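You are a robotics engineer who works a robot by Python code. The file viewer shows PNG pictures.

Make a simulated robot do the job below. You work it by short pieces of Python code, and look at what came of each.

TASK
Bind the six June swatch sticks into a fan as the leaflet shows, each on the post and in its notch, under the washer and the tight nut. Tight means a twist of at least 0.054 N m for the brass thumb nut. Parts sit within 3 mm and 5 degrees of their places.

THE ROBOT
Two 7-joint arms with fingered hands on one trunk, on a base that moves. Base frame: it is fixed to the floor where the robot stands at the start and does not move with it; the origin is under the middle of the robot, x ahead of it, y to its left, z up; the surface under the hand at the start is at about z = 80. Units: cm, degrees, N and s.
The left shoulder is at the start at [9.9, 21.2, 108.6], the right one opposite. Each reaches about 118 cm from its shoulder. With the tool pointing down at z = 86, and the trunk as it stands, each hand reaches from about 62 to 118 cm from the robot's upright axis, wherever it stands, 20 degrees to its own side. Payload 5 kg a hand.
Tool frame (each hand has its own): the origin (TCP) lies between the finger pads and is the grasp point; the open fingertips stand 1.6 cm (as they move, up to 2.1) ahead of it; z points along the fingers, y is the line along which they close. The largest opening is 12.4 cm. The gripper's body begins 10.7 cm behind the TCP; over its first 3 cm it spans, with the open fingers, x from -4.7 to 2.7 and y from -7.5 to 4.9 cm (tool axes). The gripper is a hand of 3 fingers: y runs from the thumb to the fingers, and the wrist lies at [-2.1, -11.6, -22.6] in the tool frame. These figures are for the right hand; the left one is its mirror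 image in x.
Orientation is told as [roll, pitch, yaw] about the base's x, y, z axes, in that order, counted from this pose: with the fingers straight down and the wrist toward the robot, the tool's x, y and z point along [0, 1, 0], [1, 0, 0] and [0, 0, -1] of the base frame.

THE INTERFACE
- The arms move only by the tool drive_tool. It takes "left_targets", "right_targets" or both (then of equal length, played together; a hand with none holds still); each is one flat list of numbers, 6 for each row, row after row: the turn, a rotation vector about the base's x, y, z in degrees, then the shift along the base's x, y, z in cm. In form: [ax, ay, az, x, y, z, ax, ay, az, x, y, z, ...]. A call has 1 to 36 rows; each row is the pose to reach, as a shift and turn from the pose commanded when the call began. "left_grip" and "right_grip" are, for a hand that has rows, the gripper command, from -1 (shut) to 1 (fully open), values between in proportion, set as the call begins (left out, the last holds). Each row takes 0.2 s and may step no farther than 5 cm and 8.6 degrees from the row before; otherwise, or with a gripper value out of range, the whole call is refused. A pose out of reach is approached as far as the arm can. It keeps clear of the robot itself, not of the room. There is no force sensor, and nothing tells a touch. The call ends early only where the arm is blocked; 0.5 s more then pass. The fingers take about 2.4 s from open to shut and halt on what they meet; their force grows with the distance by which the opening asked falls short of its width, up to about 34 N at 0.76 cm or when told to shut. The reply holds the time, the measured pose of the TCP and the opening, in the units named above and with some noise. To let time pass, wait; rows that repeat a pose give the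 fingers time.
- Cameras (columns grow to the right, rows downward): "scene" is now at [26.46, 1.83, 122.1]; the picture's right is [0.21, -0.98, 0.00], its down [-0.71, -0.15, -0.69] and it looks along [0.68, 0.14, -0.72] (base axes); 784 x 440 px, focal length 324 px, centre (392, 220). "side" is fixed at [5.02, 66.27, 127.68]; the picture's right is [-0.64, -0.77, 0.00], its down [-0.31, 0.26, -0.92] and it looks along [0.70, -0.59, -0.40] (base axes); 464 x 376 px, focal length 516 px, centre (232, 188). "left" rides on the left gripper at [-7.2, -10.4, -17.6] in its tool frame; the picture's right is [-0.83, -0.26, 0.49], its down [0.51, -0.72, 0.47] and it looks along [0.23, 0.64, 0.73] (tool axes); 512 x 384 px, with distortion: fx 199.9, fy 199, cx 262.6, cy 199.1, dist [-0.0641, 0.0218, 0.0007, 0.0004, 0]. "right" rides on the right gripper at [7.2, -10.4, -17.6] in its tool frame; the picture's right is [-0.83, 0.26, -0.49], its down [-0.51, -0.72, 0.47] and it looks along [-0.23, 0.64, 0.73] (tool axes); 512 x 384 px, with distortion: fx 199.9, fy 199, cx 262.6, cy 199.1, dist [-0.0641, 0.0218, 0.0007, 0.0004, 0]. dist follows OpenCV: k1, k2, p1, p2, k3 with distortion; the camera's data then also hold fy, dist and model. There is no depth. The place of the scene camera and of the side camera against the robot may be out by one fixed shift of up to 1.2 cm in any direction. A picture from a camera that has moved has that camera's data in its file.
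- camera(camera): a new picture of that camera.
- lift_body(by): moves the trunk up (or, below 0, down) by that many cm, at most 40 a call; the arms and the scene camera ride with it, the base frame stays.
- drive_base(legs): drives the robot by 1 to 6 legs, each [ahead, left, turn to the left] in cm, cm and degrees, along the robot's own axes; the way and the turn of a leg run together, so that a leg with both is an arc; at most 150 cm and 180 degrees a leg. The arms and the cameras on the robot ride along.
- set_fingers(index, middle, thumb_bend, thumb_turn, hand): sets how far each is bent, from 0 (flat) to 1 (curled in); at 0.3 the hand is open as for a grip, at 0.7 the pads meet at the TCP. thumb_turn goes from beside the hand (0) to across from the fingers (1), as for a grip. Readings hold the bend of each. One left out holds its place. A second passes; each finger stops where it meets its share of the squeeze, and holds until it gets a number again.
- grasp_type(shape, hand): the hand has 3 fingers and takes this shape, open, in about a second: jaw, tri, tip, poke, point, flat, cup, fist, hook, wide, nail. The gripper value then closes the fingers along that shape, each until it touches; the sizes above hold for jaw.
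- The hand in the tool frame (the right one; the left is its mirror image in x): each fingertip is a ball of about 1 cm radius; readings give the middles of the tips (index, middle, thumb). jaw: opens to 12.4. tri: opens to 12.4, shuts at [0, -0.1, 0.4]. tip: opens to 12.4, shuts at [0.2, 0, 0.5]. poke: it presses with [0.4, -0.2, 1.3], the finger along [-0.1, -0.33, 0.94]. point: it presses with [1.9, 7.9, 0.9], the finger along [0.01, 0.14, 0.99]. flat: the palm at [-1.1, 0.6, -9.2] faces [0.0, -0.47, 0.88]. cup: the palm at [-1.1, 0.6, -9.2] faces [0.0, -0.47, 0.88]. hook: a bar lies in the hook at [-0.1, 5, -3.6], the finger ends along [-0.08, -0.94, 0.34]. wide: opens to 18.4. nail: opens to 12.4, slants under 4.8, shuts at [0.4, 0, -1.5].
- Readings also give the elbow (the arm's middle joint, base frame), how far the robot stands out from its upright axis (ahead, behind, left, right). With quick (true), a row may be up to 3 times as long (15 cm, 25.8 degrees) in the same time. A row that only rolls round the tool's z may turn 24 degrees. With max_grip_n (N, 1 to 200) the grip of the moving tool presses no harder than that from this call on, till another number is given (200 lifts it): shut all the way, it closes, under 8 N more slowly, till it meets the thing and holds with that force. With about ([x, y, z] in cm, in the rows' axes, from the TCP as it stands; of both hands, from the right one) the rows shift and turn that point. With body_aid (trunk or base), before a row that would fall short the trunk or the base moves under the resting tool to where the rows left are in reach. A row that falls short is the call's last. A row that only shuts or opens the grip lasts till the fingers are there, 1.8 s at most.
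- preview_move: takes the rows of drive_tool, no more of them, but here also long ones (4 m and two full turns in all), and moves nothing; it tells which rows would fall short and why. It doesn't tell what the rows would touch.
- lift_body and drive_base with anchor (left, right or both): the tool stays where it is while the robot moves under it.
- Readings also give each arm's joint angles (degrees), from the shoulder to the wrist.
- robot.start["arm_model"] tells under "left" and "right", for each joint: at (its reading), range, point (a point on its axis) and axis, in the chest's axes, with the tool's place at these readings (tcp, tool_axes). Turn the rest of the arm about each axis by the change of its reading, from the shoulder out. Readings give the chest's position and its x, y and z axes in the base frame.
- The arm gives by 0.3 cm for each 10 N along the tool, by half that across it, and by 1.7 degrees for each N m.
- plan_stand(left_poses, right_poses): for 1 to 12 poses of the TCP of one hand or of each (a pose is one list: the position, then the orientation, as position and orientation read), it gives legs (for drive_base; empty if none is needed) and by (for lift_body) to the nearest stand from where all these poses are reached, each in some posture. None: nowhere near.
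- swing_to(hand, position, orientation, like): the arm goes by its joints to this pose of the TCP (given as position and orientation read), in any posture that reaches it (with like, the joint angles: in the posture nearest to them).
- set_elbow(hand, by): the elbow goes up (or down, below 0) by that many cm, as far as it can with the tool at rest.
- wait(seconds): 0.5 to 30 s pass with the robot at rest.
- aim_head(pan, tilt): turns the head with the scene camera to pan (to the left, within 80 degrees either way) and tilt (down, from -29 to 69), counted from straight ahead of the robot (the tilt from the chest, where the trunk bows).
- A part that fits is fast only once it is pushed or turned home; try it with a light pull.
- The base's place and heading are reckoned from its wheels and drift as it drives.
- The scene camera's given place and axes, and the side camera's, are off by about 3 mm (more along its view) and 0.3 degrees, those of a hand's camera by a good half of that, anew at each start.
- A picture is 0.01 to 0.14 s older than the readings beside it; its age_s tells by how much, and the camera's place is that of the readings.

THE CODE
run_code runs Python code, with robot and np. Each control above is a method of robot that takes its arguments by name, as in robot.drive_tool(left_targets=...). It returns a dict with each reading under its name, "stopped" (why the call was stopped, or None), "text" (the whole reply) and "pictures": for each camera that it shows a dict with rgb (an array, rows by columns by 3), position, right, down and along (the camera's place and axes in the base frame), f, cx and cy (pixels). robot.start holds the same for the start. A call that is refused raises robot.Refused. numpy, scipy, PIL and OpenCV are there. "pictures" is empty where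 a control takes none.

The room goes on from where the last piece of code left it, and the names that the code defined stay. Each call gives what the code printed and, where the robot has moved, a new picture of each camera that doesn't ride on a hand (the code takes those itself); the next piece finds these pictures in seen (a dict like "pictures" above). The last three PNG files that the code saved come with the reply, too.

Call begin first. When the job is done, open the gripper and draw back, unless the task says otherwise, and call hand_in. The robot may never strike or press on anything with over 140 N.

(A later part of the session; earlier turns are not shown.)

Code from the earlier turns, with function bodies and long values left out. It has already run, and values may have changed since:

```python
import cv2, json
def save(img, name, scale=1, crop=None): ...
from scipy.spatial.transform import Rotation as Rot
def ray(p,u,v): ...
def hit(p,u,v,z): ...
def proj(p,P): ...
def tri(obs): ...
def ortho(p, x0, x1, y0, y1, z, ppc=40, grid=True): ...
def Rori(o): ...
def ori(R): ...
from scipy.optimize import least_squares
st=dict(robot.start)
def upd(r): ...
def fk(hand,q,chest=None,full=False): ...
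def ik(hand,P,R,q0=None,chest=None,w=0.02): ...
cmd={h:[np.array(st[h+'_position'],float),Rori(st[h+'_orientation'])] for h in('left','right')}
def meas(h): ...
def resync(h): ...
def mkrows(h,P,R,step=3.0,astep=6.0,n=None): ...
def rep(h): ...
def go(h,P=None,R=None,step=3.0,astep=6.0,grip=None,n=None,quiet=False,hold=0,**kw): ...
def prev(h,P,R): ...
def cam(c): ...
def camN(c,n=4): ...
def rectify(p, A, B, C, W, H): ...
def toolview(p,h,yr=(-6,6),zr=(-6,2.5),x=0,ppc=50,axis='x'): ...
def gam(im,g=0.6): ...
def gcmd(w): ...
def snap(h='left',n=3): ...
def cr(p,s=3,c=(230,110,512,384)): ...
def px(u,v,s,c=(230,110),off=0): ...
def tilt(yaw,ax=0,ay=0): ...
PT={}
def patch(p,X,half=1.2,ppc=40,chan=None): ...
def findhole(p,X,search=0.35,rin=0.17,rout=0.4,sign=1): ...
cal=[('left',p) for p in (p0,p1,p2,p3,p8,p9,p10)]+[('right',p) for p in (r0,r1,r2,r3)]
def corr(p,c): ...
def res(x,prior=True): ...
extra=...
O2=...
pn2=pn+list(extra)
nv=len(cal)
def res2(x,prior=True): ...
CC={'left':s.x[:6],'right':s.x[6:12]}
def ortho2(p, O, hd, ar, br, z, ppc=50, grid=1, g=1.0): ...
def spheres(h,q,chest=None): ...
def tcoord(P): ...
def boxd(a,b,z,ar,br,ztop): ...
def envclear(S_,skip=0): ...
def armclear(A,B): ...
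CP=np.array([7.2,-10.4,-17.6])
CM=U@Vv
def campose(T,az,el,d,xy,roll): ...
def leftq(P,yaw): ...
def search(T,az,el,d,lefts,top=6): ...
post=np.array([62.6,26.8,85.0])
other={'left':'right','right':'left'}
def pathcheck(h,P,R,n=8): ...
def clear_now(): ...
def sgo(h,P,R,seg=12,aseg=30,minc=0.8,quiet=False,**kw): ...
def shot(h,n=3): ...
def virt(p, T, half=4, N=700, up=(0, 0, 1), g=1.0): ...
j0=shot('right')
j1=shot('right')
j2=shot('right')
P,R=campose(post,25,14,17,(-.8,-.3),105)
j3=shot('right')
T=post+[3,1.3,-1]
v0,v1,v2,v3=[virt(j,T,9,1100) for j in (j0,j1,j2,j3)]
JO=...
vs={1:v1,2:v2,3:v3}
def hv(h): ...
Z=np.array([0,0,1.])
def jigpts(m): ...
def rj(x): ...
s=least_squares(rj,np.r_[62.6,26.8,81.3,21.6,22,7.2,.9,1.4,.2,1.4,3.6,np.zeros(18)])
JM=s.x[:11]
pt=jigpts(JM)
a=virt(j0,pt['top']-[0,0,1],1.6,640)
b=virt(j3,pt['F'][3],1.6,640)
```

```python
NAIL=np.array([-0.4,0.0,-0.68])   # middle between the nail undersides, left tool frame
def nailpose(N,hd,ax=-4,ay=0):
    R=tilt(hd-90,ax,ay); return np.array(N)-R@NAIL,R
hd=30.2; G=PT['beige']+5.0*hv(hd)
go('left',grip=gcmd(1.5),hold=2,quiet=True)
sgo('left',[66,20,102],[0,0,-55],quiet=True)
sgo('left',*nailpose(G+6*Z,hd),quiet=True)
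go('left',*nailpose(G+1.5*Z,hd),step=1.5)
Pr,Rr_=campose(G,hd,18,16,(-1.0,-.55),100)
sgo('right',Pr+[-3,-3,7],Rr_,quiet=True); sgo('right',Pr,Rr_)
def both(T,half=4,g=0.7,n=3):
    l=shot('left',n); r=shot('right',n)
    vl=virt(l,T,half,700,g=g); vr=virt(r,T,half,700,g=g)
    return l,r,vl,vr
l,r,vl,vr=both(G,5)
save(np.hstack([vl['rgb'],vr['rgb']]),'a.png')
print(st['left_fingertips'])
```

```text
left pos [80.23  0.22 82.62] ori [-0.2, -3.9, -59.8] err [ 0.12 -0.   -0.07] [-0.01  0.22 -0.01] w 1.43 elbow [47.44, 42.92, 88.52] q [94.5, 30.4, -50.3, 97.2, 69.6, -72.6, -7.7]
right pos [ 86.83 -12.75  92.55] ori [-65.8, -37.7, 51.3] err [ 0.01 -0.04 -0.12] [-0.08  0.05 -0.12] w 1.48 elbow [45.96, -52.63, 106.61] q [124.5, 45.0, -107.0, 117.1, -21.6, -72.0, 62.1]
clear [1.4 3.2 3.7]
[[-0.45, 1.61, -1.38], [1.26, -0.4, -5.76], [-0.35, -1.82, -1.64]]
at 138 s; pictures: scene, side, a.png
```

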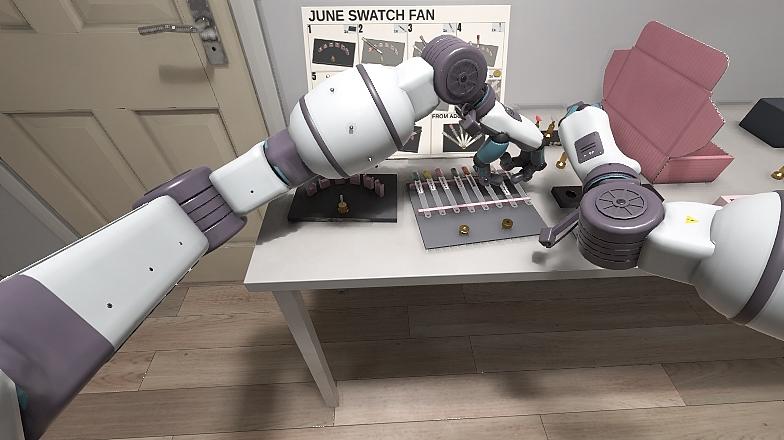

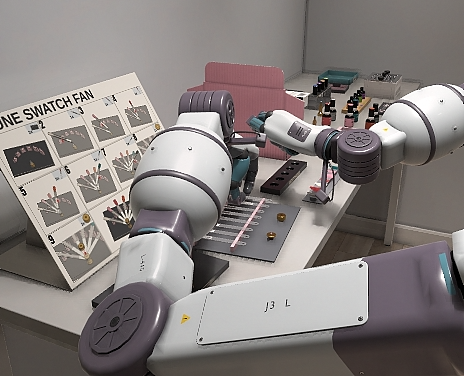

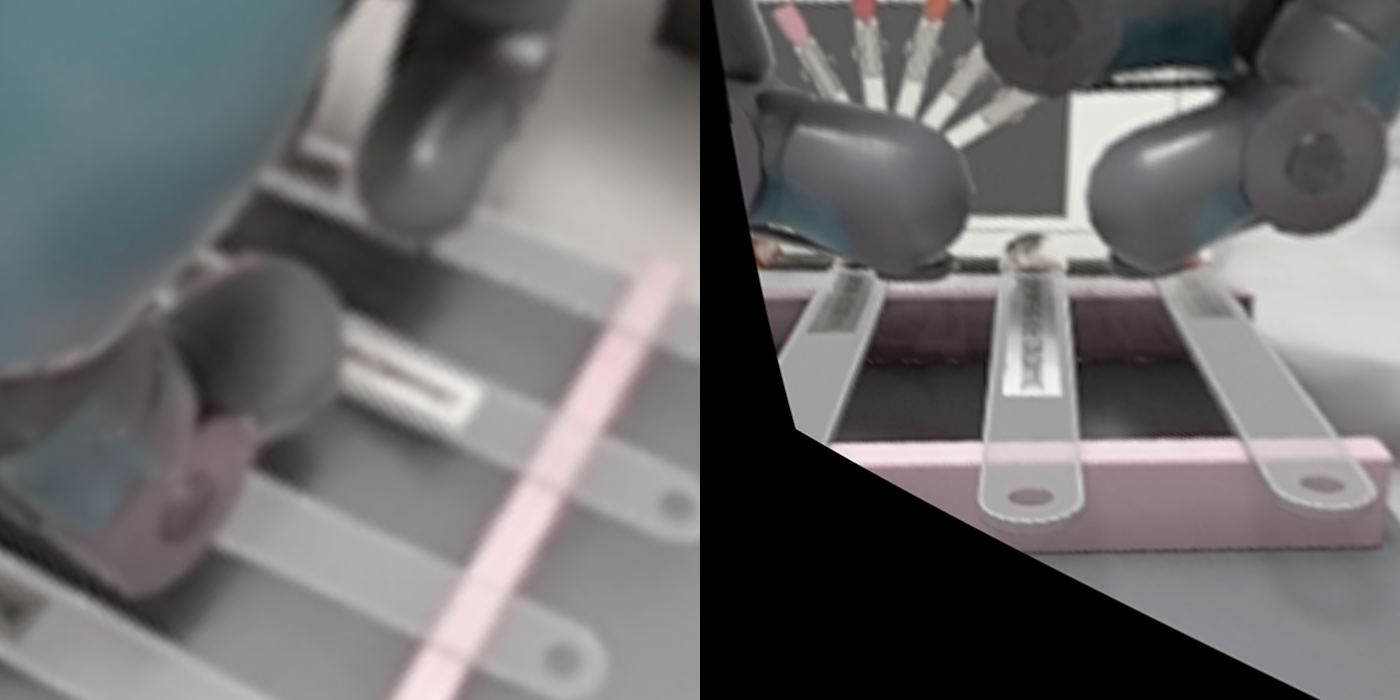

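```python
print(np.round(envclear(spheres('left',st['left_joint angles'])),1))
r_=upd(robot.set_elbow(hand='left',by=6)); rep('left')
l,r,vl,vr=both(G,5)
def anchor(p,X,uv):
    # shift the camera across the ray so that X projects to uv
    o,d=ray(p,*uv); e=(X-o)-d*((X-o)@d); q=dict(p); q['position']=o+e; return q,e
def hitplane(p,uv,X,n):
    o,d=ray(p,*uv); return o+d*((X-o)@n)/(d@n)
uv,sc,vis,d=findhole(l,PT['beige'],.5); print('left hole',hit(l,*uv,81.87),sc)
uv,sc,vis,d=findhole(r,PT['beige'],.6,sign=1); print('right hole',hit(r,*uv,81.87),sc)
va,e=anchor(vr,PT['beige'],(331,497)); print(e,proj(va,G),proj(va,PT['beige']+3.05*hv(hd)))
for uv in [(220,279),(440,275)]: print(hitplane(va,uv,G,hv(hd))-G)
save(np.hstack([vl['rgb'],vr['rgb']]),'a.png')
```

```text
[-1.1  0.7  0.7  1.7  5.6  5.8 12.9 14.7 15.6 15.4 15.1 12.7  6.2  4.   3.4  1.4  4.   7.  13.2 21.4]
left pos [80.22  0.21 82.59] ori [0.0, -3.8, -59.8] err [ 0.11 -0.01 -0.1 ] [0.17 0.1  0.  ] w 1.43 elbow [48.15, 46.21, 94.61] q [103.7, 35.4, -64.0, 97.4, 76.1, -63.4, -4.4]
left hole [75.321 -2.477 81.87 ] 33.514526
right hole [75.251 -2.269 81.87 ] 45.85063
[ 0.138 -0.197  0.04 ] [332.711 352.651] [332.18 397.51]
[-0.791  1.359  1.082]
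[ 0.758 -1.303  1.132]
at 139 s; pictures: scene, side, a.png
```

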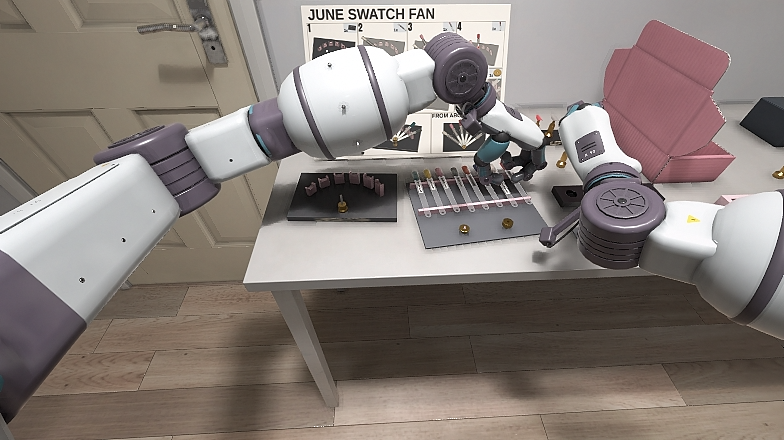

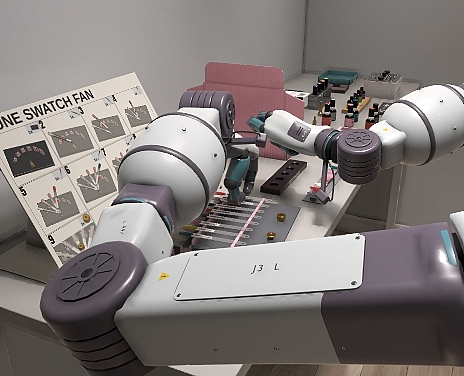

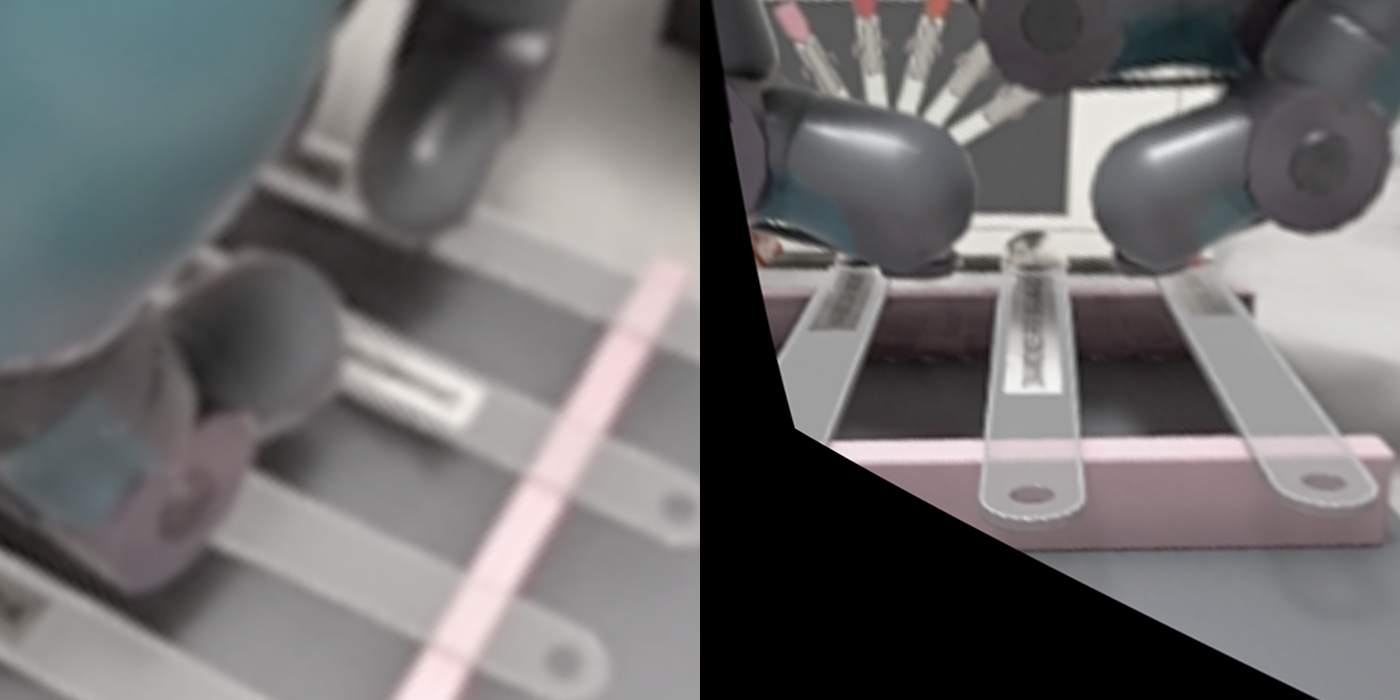

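```python
def dmove(h,d,step=0.5,**kw): return go(h,cmd[h][0]+np.array(d,float),step=step,quiet=True,**kw)
go('left',grip=gcmd(1.05),hold=2,quiet=True); print(st['left_width'],st['left_fingertips'])
dmove('left',-0.9*Z+0.06*hv(hd+90)); rep('left')
ra=virt(shot('right'),G,4.5,1000,g=.7)
dmove('left',-0.45*Z,step=.25); rep('left'); print(st['left_fingertips'])
r=shot('right'); rb=virt(r,G,4.5,1000,g=.7)
save(np.vstack([ra['rgb'][280:800],rb['rgb'][280:800]]),'a.png',1.3)
```

```text
1.12 [[-0.49, 1.61, -1.52], [1.26, -0.4, -5.76], [-0.33, -1.61, -1.5]]
left pos [80.07  0.31 81.67] ori [-0.2, -3.9, -59.8] err [-0.01  0.03 -0.12] [-0.01  0.22 -0.01] w 1.11 elbow [48.1, 46.26, 93.91] q [103.0, 35.5, -63.9, 97.3, 75.8, -62.9, -4.8]
left pos [80.18  0.42 81.48] ori [-0.2, -3.9, -59.8] err [0.1  0.14 0.14] [-0.01  0.22 -0.01] w 1.08 elbow [47.9, 46.41, 93.81] q [102.7, 35.5, -64.0, 97.3, 75.6, -62.6, -4.9]
[[-0.49, 1.61, -1.52], [1.26, -0.4, -5.76], [-0.33, -1.61, -1.5]]
at 141 s; pictures: scene, side, a.png
```

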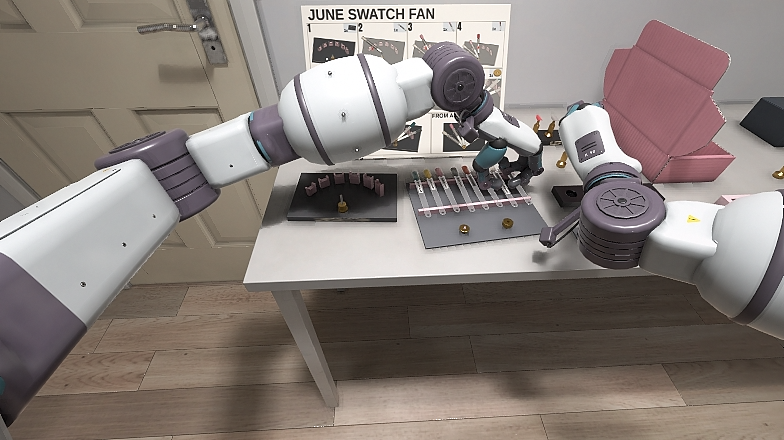

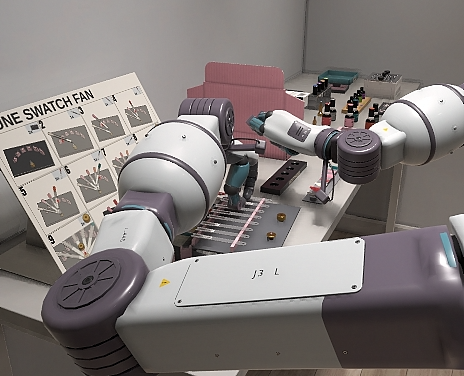

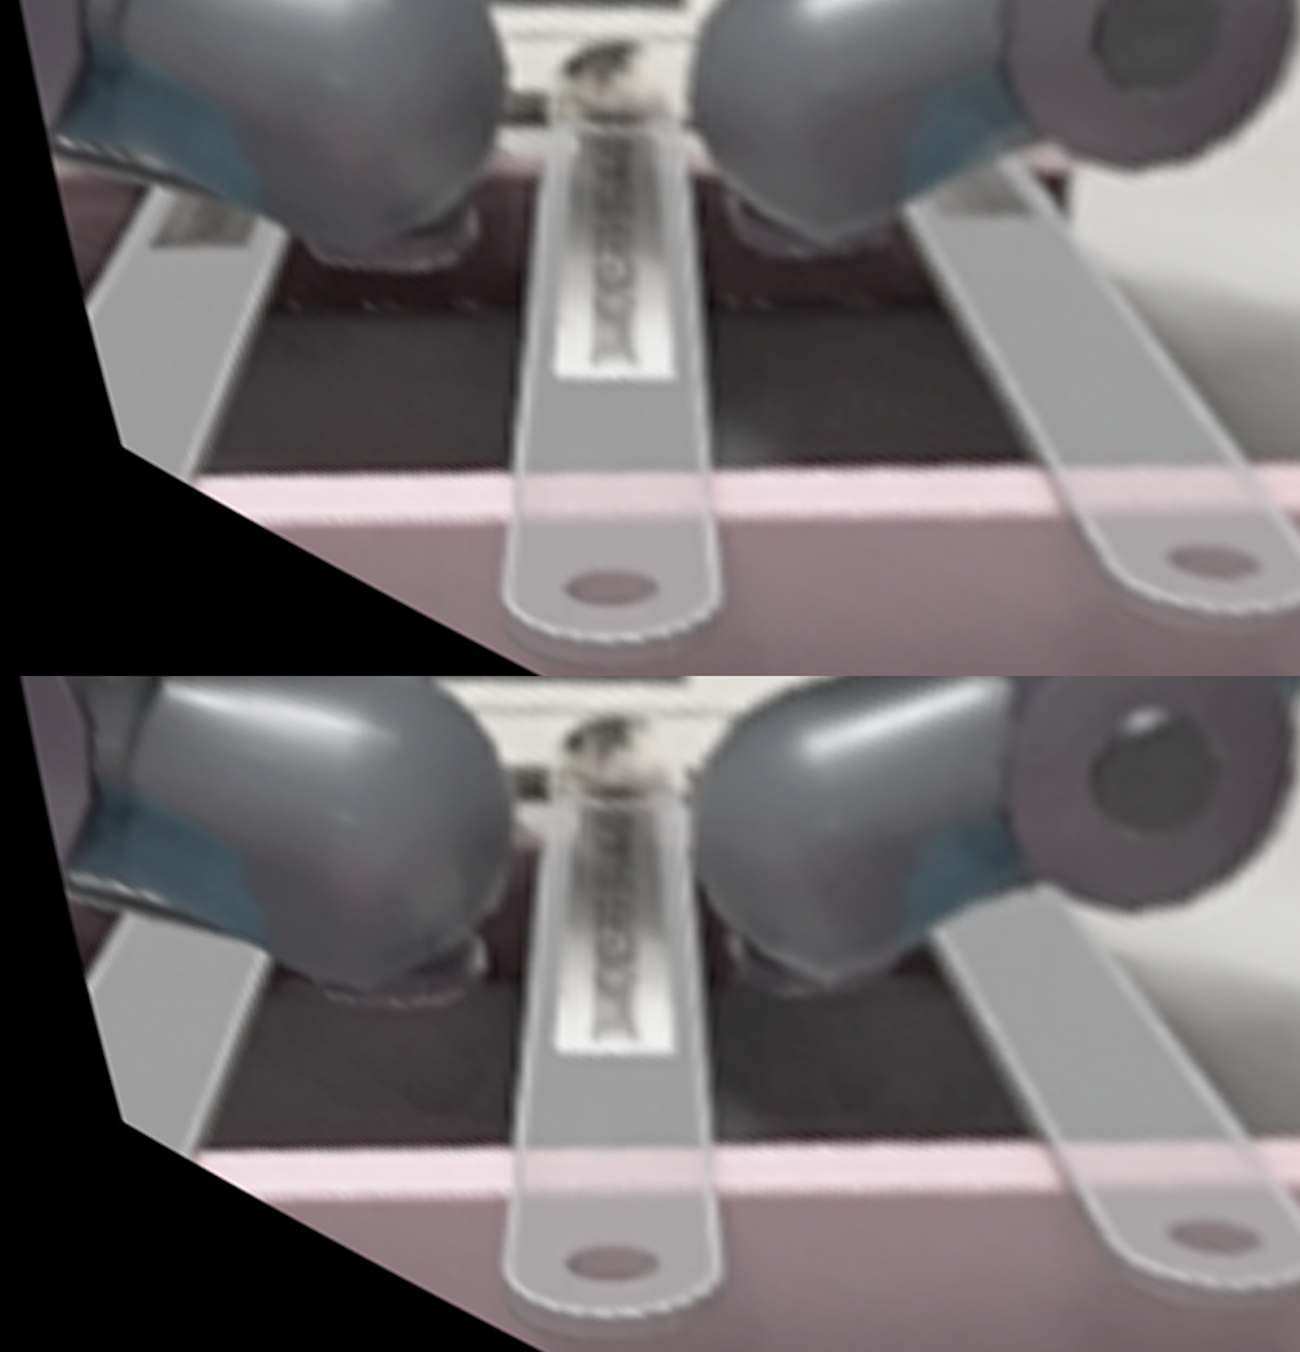

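```python
dmove('left',-0.25*Z,step=.25); rep('left'); print(st['left_fingertips'])
ra=virt(shot('right'),G,4.5,1000,g=.7)
go('left',grip=-1,hold=4,max_grip_n=5); print(st['left_fingertips'],st['left_bend'])
rb=virt(shot('right'),G,4.5,1000,g=.7)
save(np.vstack([ra['rgb'][280:800],rb['rgb'][280:800]]),'a.png',1.3)
print(cmd['left'][0])
```

```text
left pos [80.13  0.45 81.31] ori [-0.2, -3.9, -59.8] err [0.05 0.17 0.22] [-0.01  0.22 -0.01] w 1.1 elbow [47.9, 46.41, 93.81] q [102.6, 35.4, -64.0, 97.1, 75.6, -62.6, -5.1]
[[-0.49, 1.61, -1.52], [1.26, -0.4, -5.76], [-0.32, -1.58, -1.71]]
left pos [80.1   0.27 81.15] ori [-0.1, -3.9, -59.8] err [ 0.02 -0.01  0.06] [ 0.04  0.14 -0.01] w 0.55 elbow [47.9, 46.41, 93.81] q [102.6, 35.4, -64.0, 97.1, 75.6, -62.6, -5.1]
[[-0.67, 1.27, -1.43], [1.3, -0.35, -6.74], [-0.3, -1.28, -1.67]] [0.74, 0.99, 0.5, 1.0]
[80.081  0.277 81.092]
at 143 s; pictures: scene, side, a.png
```

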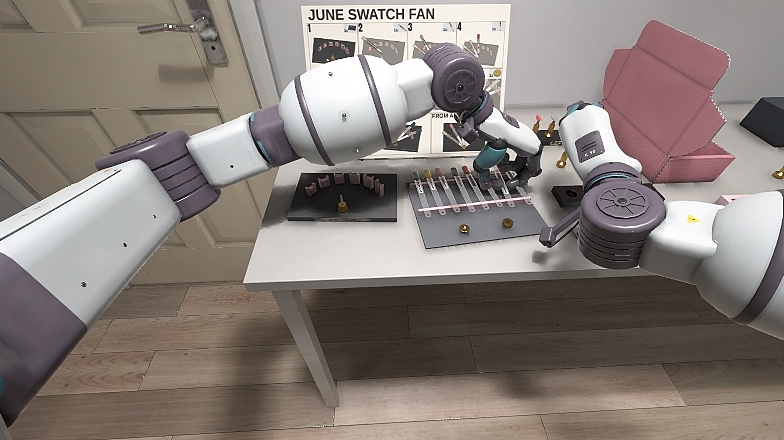

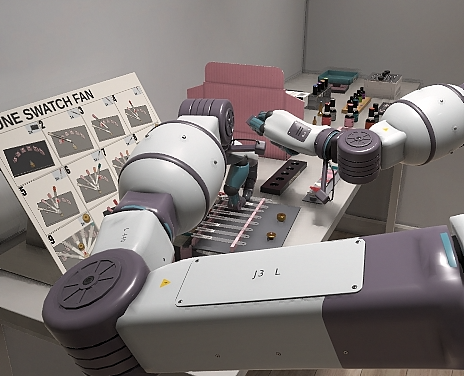

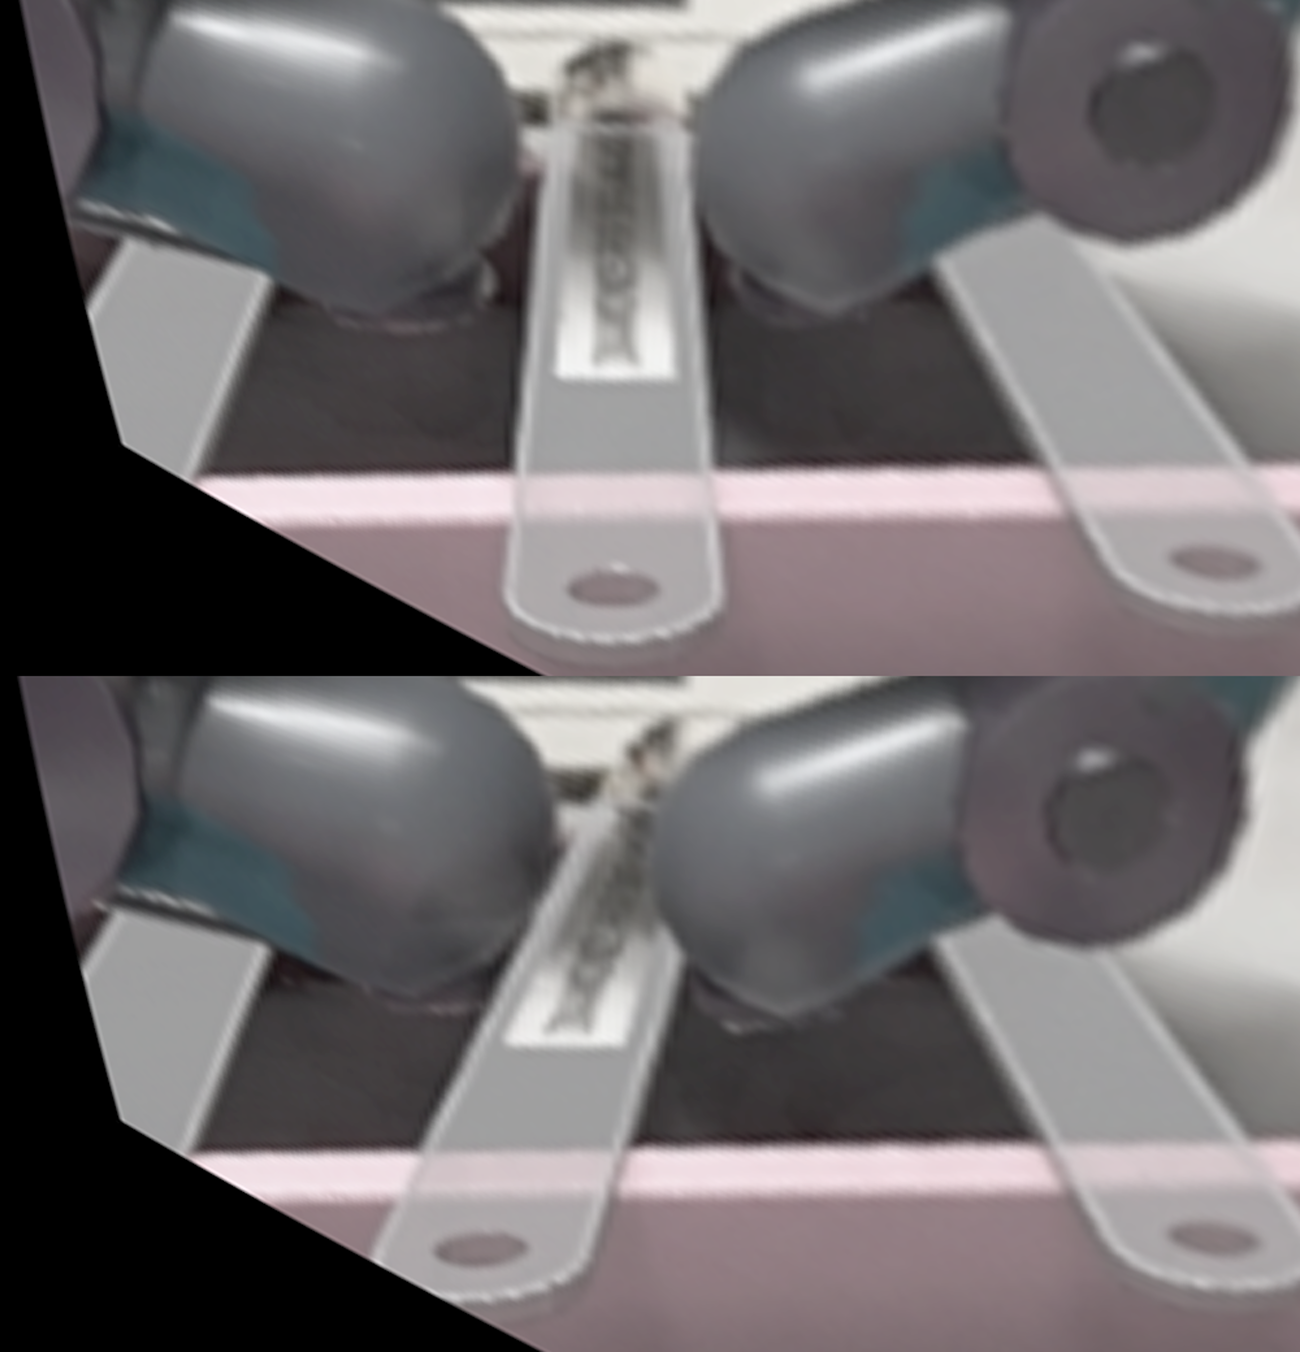

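```python
gripPose=[cmd['left'][0].copy(),cmd['left'][1].copy()]
dmove('left',0.6*Z,step=.3); dmove('left',1.2*Z,step=.6); rep('left')
l,r,vl,vr=both(G+1.5*Z,6)
save(np.hstack([vl['rgb'],vr['rgb']]),'a.png')
```

```text
left pos [80.17  0.5  82.75] ori [-0.1, -4.1, -59.8] err [ 0.09  0.22 -0.14] [-0.14  0.04 -0.01] w 0.55 elbow [48.1, 46.3, 94.33] q [103.4, 35.4, -63.4, 97.4, 76.1, -63.6, -4.7]
at 145 s; pictures: scene, side, a.png
```

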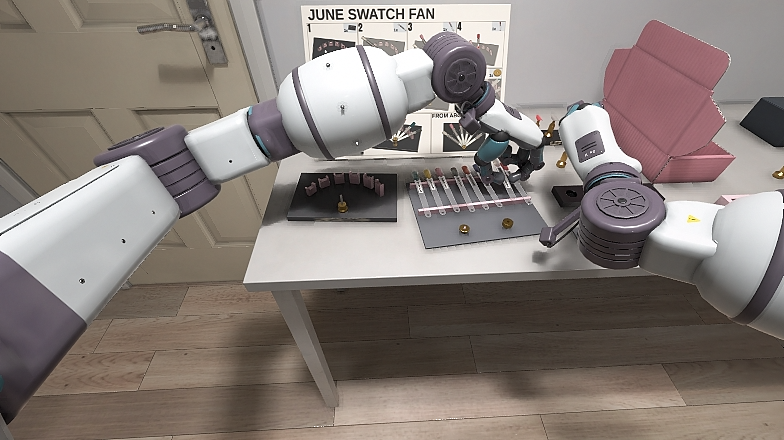

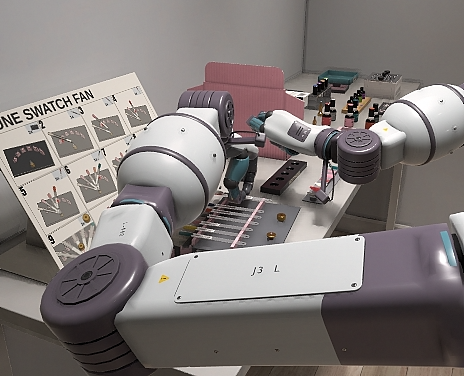

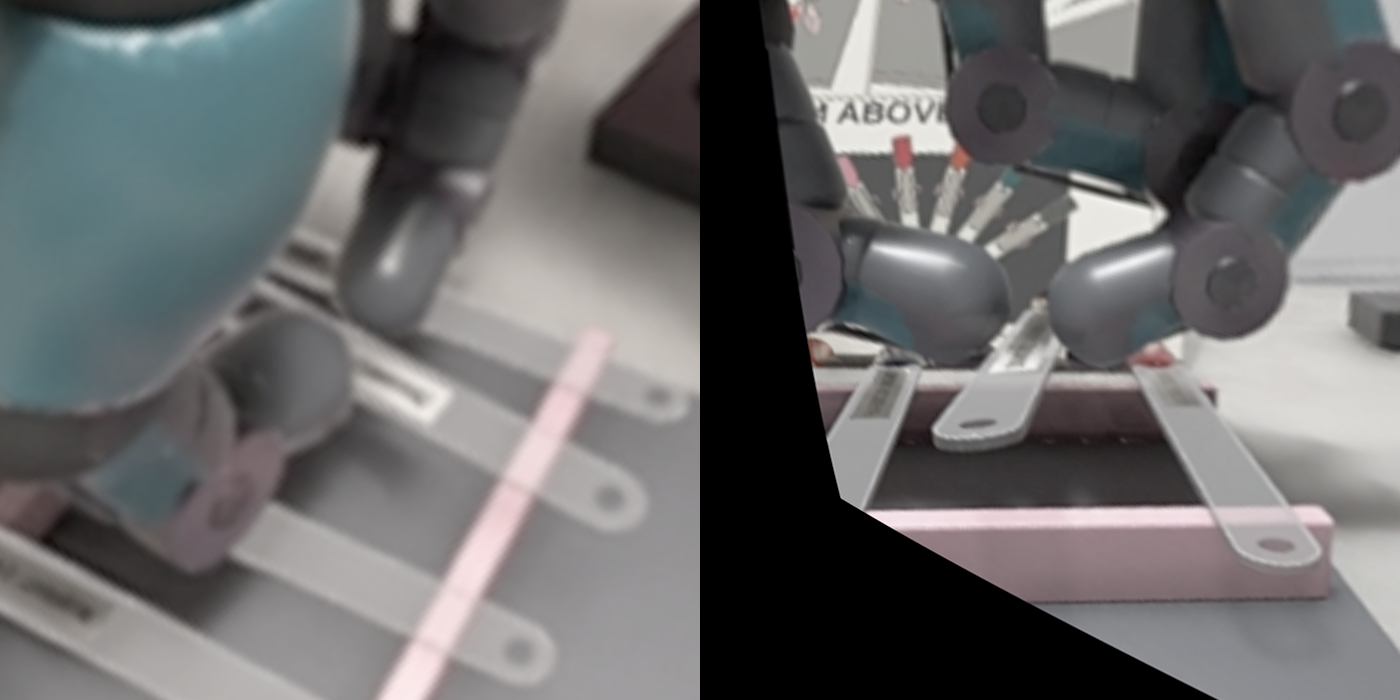

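```python
nom=[([76,5,87],tilt(-60)),([72,14,87],tilt(-60)),([71,14,87],tilt(-15)),([71,2,88],tilt(-110)),([74,10,91],tilt(-60,0,20)),([73,6,91],tilt(-60,0,-18)),([73,9,91],tilt(-50,18,0)),
 ([72,-2,89],tilt(40)),([70,2,89],tilt(80)),([69,-2,90],tilt(-5)),([72,0,91],tilt(40,0,-20))]
MIR=np.diag([-1.,1,1])
CPh={'right':CP,'left':MIR@CP}; CMh={'right':CM,'left':MIR@CM@np.diag([-1.,1,1])}
def fromcmd(p,h,P,R):
    q=dict(p); q['position']=np.array(P)+R@CPh[h]; M=R@CMh[h]; q['right'],q['down'],q['along']=M.T; return q
cal2=[(h,fromcmd(p,h,*nom[i])) for i,(h,p) in enumerate(cal)]
for (h,p),(h2,q) in zip(cal,cal2): print(h,(p['position']-q['position'])@np.stack([q['right'],q['down'],q['along']],1))
def res3(x,prior=True,sv=1):
    C={'left':x[:6],'right':x[6:12]}; V=x[12:12+6*nv].reshape(nv,6); X=dict(zip(pn2,x[12+6*nv:].reshape(-1,3)))
    cs=[corr(p,C[h]+V[i]) for i,(h,p) in enumerate(cal2)]
    r=np.concatenate([(proj(cs[k],X[n])-uv)/(0.35 if n in extra else 0.12) for k,n,uv in O2])
    return np.r_[r,x[:12]/0.3,(V/[.1,.1,.1,.05,.05,.05]).ravel()] if prior else r
x0=np.r_[np.zeros(12+6*nv),np.concatenate([PT[n] for n in pn2])]
s=least_squares(res3,x0,loss='soft_l1',f_scale=2)
print(s.x[:12]); print(s.x[12:12+6*nv].reshape(nv,6)); print(res3(s.x,False).std())
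print(dict(zip(pn2,s.x[12+6*nv:].reshape(-1,3))))
```

```text
left [-0.135  0.036  0.054]
left [ 0.219  0.201 -0.085]
left [-0.024  0.247 -0.033]
left [ 0.203  0.123 -0.271]
left [-0.013 -0.001 -0.27 ]
left [-0.074  0.161 -0.219]
left [-0.041  0.238 -0.129]
right [-0.186  0.134 -0.184]
right [-0.22  -0.011 -0.292]
right [-0.039  0.243 -0.087]
right [-0.308 -0.06  -0.178]
[-0.028  0.228 -0.08   0.039 -0.027  0.439 -0.252 -0.055 -0.193 -0.022 -0.038 -0.129]
[[-0.091  0.042  0.102 -0.009  0.042  0.076]
 [ 0.078  0.091 -0.024  0.068 -0.049 -0.03 ]
 [ 0.085 -0.108 -0.026 -0.071 -0.018  0.006]
 [-0.091 -0.045 -0.071  0.004  0.017 -0.04 ]
 [ 0.073  0.046 -0.04   0.009 -0.062  0.03 ]
 [-0.025  0.043  0.075 -0.     0.035 -0.038]
 [-0.032 -0.048 -0.014 -0.001  0.026  0.017]
 [-0.077 -0.048  0.068 -0.022  0.036 -0.017]
 [ 0.104 -0.024 -0.016 -0.008 -0.065 -0.041]
 [-0.006  0.021  0.042  0.02  -0.011  0.01 ]
 [-0.04   0.044 -0.133  0.01   0.032  0.046]]
0.48846967399577734
{'teal': array([66.709, 11.571, 82.398]), 'yellow': array([68.29 ,  9.369, 82.376]), 'pink': array([69.892,  7.168, 82.345]), 'grey': array([70.983,  4.646, 82.316]), 'orange': array([72.589,  2.433, 82.27 ]), 'navy': array([74.198,  0.21 , 82.23 ]), 'beige': array([75.296, -2.32 , 82.197]), 'nut': array([70.578, -1.824, 82.167]), 'matFL': array([60.521,  9.908, 80.866]), 'matFR': array([72.379, -9.387, 80.678]), 'washer': array([66.433,  4.898, 81.713])}
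at 145 s; pictures: none, as the robot has not moved
```

```python
H,e=tri([(vl,609,498),(vr,277,424)]); print(H,e)
Lb,e=tri([(vl,437,403),(vr,309,372)]); print(Lb,e)
P,R=cmd['left']; Ht=R.T@(H-P); dt=R.T@(Lb-H); print('hole in tool',Ht,'dir',dt/np.linalg.norm(dt),np.degrees(np.arctan2(dt[1],dt[0])), 'heading',np.degrees(np.arctan2(*(Lb-H)[[1,0]])))
print('red',tri([(vl,659,398),(vr,575,545)]))
dmove('left',3*Z,step=1.0)
sgo('right',cmd['right'][0]+[-4,-5,8],cmd['right'][1],quiet=True)
dmove('left',4*Z,step=1.5)
jp=jigpts(JM); top=jp['top']
def notch_h(i): return JM[3]+(2.5-i)*JM[4]
def holepose(Hw,hd,ax=0,ay=0,off=7.0):
    R=tilt(hd+off-90,ax,ay); return np.array(Hw)-R@Ht,R
P,R=holepose(top+4*Z,notch_h(0),ax=0.5)
sgo('left',P+2*Z,R,step=2,astep=4)
go('left',P-2.5*Z,R,step=1)
OBSP=campose(top,25,30,17.5,(-.85,-.45),120)
print(pathcheck('right',OBSP[0]+[0,-6,8],OBSP[1]))
sgo('right',OBSP[0]+[0,-6,8],OBSP[1],quiet=True); sgo('right',*OBSP)
l=shot('left'); r=shot('right')
vl=virt(l,top,4,700,g=.7); vr=virt(r,top,4,700,g=.7)
save(np.hstack([vl['rgb'],vr['rgb']]),'a.png'); save(virt(r,top+[2,4,0],9,1100,g=.7),'b.png')
```

```text
[74.962 -1.755 83.568] [array([-1.11,  5.78]), array([ 6.11, -4.67])]
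[77.821 -0.443 83.502] [array([-1.98,  7.84]), array([ 6.83, -5.47])]
hole in tool [-5.447 -0.77  -0.732] dir [0.995 0.095 0.028] 5.455836603950457 heading 24.646583976757835
red (array([76.977, -4.772, 81.917]), [array([-1.04,  2.97]), array([ 3.56, -2.9 ])])
left pos [63.97 32.32 90.22] ori [0.2, 0.3, -7.2] err [-0.13  0.09 -0.03] [ 0.17 -0.22 -0.16] w 0.47 elbow [22.53, 67.01, 104.78] q [100.0, 77.4, -55.3, 129.8, 66.1, -73.8, 44.9]
clear [10.9 12.1 37.2]
left pos [64.06 32.27 85.72] ori [0.1, 0.3, -7.2] err [-0.04  0.04 -0.03] [ 0.07 -0.21 -0.16] w 0.47 elbow [22.07, 67.42, 103.68] q [95.7, 77.7, -57.0, 129.9, 61.5, -69.9, 46.2]
(np.float64(12.755942971751875), np.float64(7.61155902706074), np.float64(0.00011776458591147921))
right pos [68.85 12.16 91.16] ori [-42.3, -27.3, 30.5] err [ 0.02 -0.13 -0.1 ] [-0.09  0.06  0.07] w 1.48 elbow [57.17, -28.15, 106.88] q [125.0, 12.4, -97.7, 121.8, 12.6, -110.4, 64.1]
clear [6.4 7.5 5.2]
at 162 s; pictures: scene, side, a.png, b.png
```

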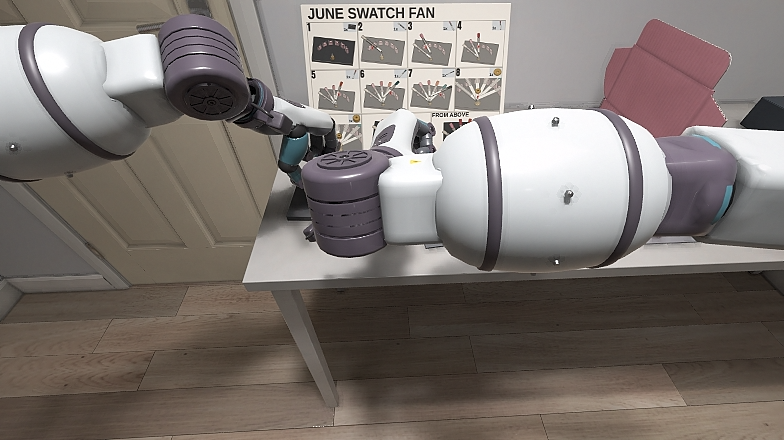

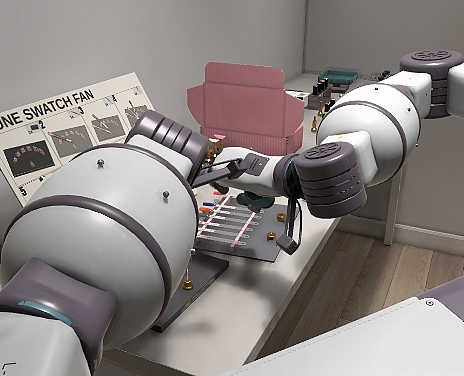

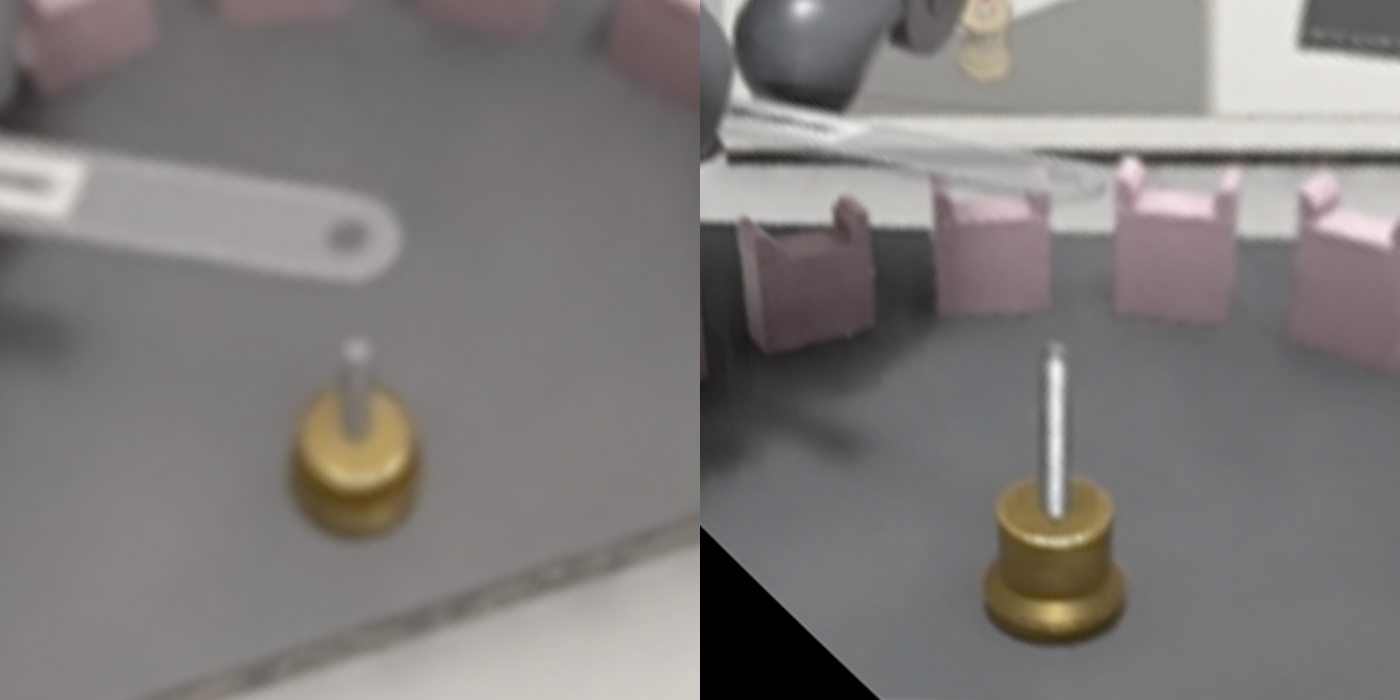

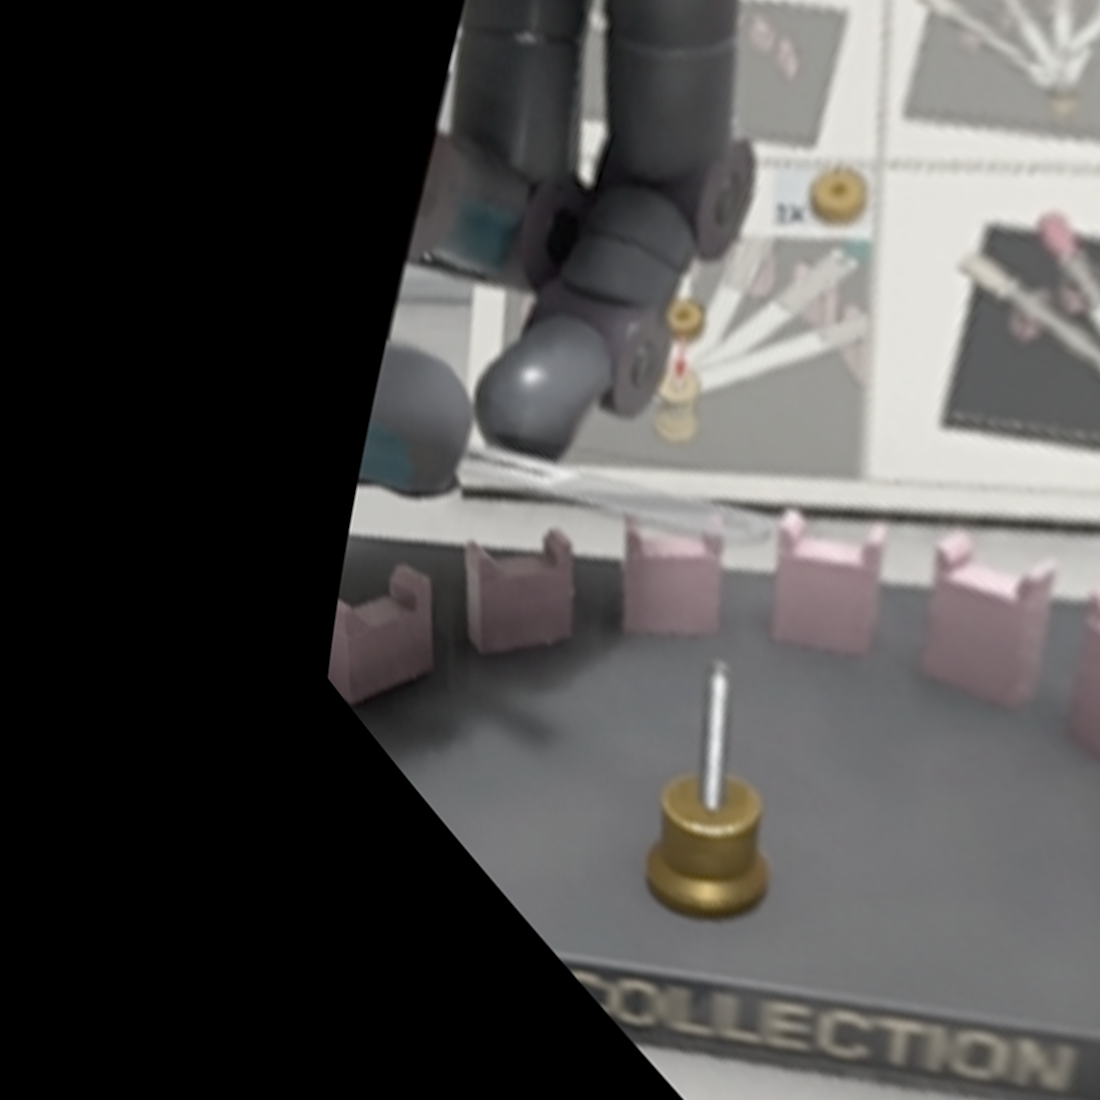

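```python
def rel(vl,vr,topl,topr,pts):
    al,_=anchor(vl,top,topl); ar,_=anchor(vr,top,topr); out=[]
    for a,b in pts:
        X,e=tri([(al,*a),(ar,*b)]); print('rel',X-top,e); out.append(X)
    return out
H,Lb=rel(vl,vr,(357,350),(355,349),[((348,237),(365,177)),((78,192),(148,131))])
d=Lb-H; print('heading',np.degrees(np.arctan2(d[1],d[0])),'pitch',np.degrees(np.arcsin(d[2]/np.linalg.norm(d))),np.linalg.norm(d))
dmove('left',top+0.7*Z-H,step=.5); rep('left')
def look(T=None,half=3.5,g=.8,name='a.png'):
    global l,r,vl,vr
    T=top if T is None else T
    l=shot('left'); r=shot('right'); vl=virt(l,T,half,700,g=g); vr=virt(r,T,half,700,g=g)
    save(np.hstack([vl['rgb'],vr['rgb']]),name)
look(); save(ortho2(l,top,notch_h(0),(-2,14),(-5,5),top[2]+.7,60,g=.7),'b.png')
```

```text
rel [0.336 0.081 1.964] [array([ 3.35, -2.16]), array([-3.65,  1.16])]
rel [0.777 3.058 1.88 ] [array([-1.83,  1.34]), array([ 1.95, -0.58])]
heading 81.56187394751515 pitch -1.6154436810913164 3.011133728686241
left pos [63.68 32.23 84.47] ori [0.1, 0.3, -7.2] err [-0.08  0.08 -0.02] [ 0.07 -0.21 -0.16] w 0.47 elbow [21.74, 67.53, 103.57] q [95.7, 78.2, -58.7, 130.5, 60.2, -68.6, 47.1]
at 163 s; pictures: scene, side, a.png, b.png
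```

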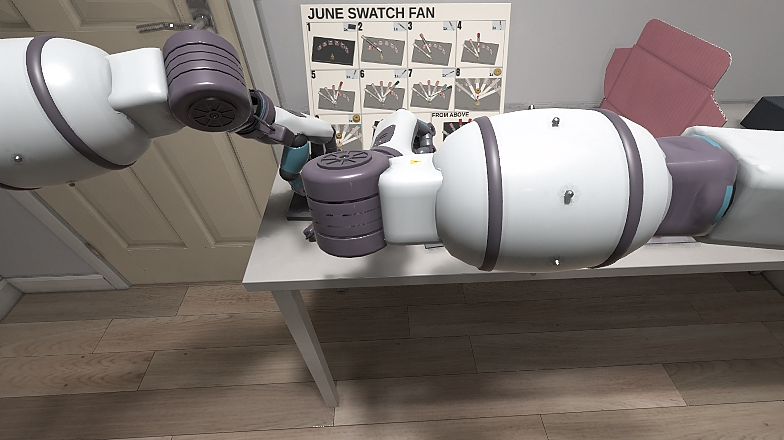

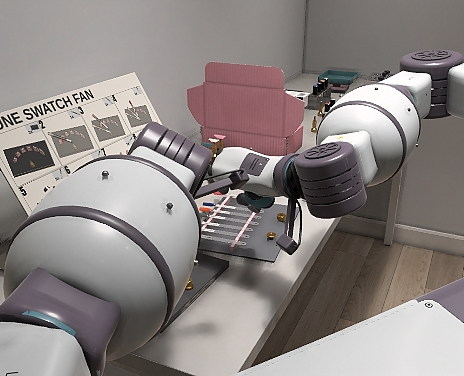

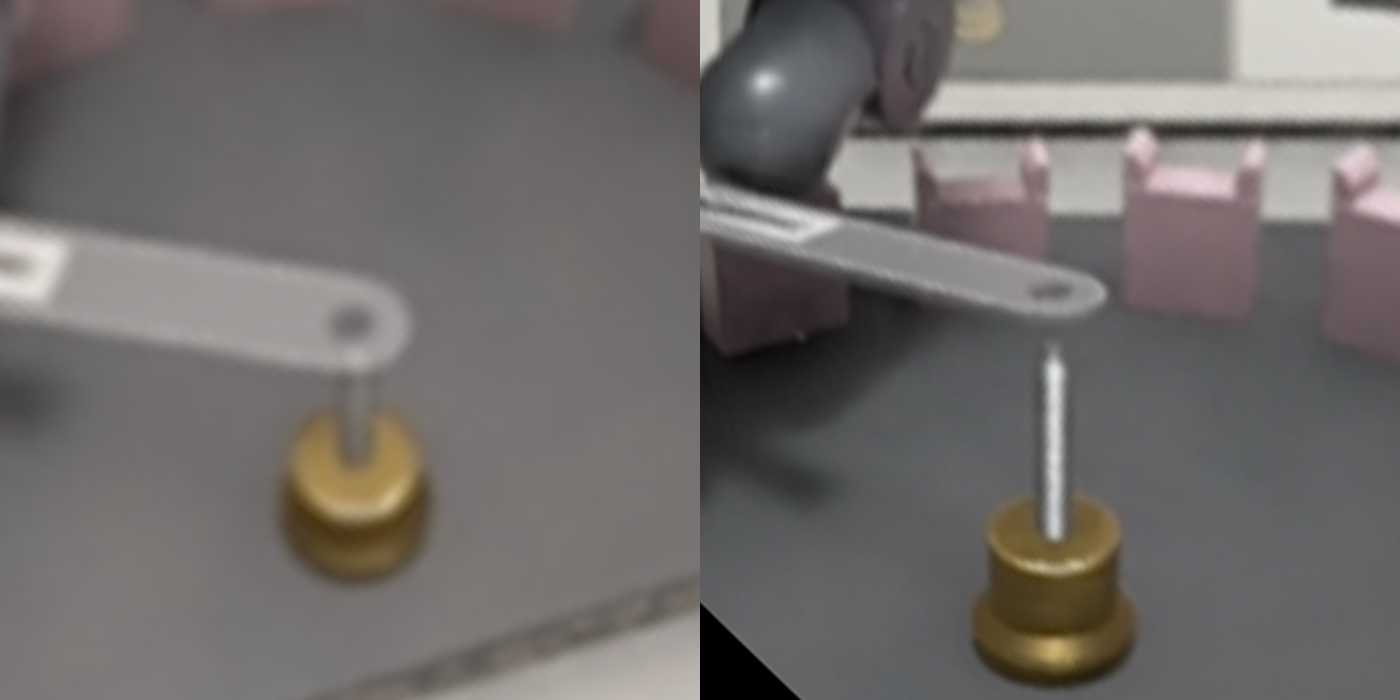

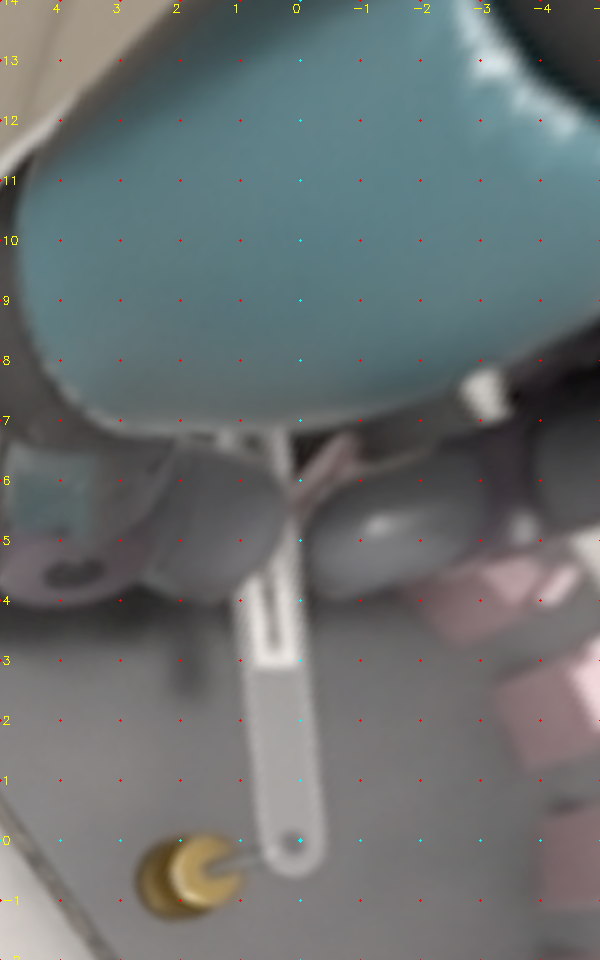

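```python
H,Lb=rel(vl,vr,(356,359),(352,348),[((352,323),(351,291)),((59,272),(117,232))])
d=Lb-H; hdn=np.degrees(np.arctan2(d[1],d[0])); print('heading',hdn,'pitch',np.degrees(np.arcsin(d[2]/np.linalg.norm(d))),np.linalg.norm(d))
print('raw left px',proj(l,hit(vl,352,323,H[2])))
def turn_about(h,X,rv,d=(0,0,0),**kw):
    Q=Rot.from_rotvec(rv,degrees=True).as_matrix(); P,R=cmd[h]
    return go(h,X+Q@(P-X)+np.array(d),Q@R,quiet=True,**kw)
turn_about('left',H,[0,0,notch_h(0)-hdn],top+0.9*Z-H,astep=1.5); rep('left')
look(); save(ortho2(l,top,notch_h(0),(-2,10),(-4,4),top[2]+.9,70,g=.7),'b.png')
```

```text
rel [0.052 0.04  0.607] [array([ 0.36, -0.26]), array([-0.41,  0.15])]
rel [0.587 3.025 0.434] [array([-2.34,  1.85]), array([ 2.62, -0.9 ])]
heading 79.8424403537359 pitch -3.2692577395139977 3.0381932870629447
raw left px [304.858 213.523]
left pos [63.98 32.14 84.75] ori [0.2, 0.4, -10.9] err [-0.08  0.11 -0.03] [ 0.18 -0.14  0.02] w 0.47 elbow [21.87, 67.65, 103.5] q [95.8, 78.3, -58.4, 129.5, 62.6, -66.9, 42.2]
at 164 s; pictures: scene, side, a.png, b.png
```

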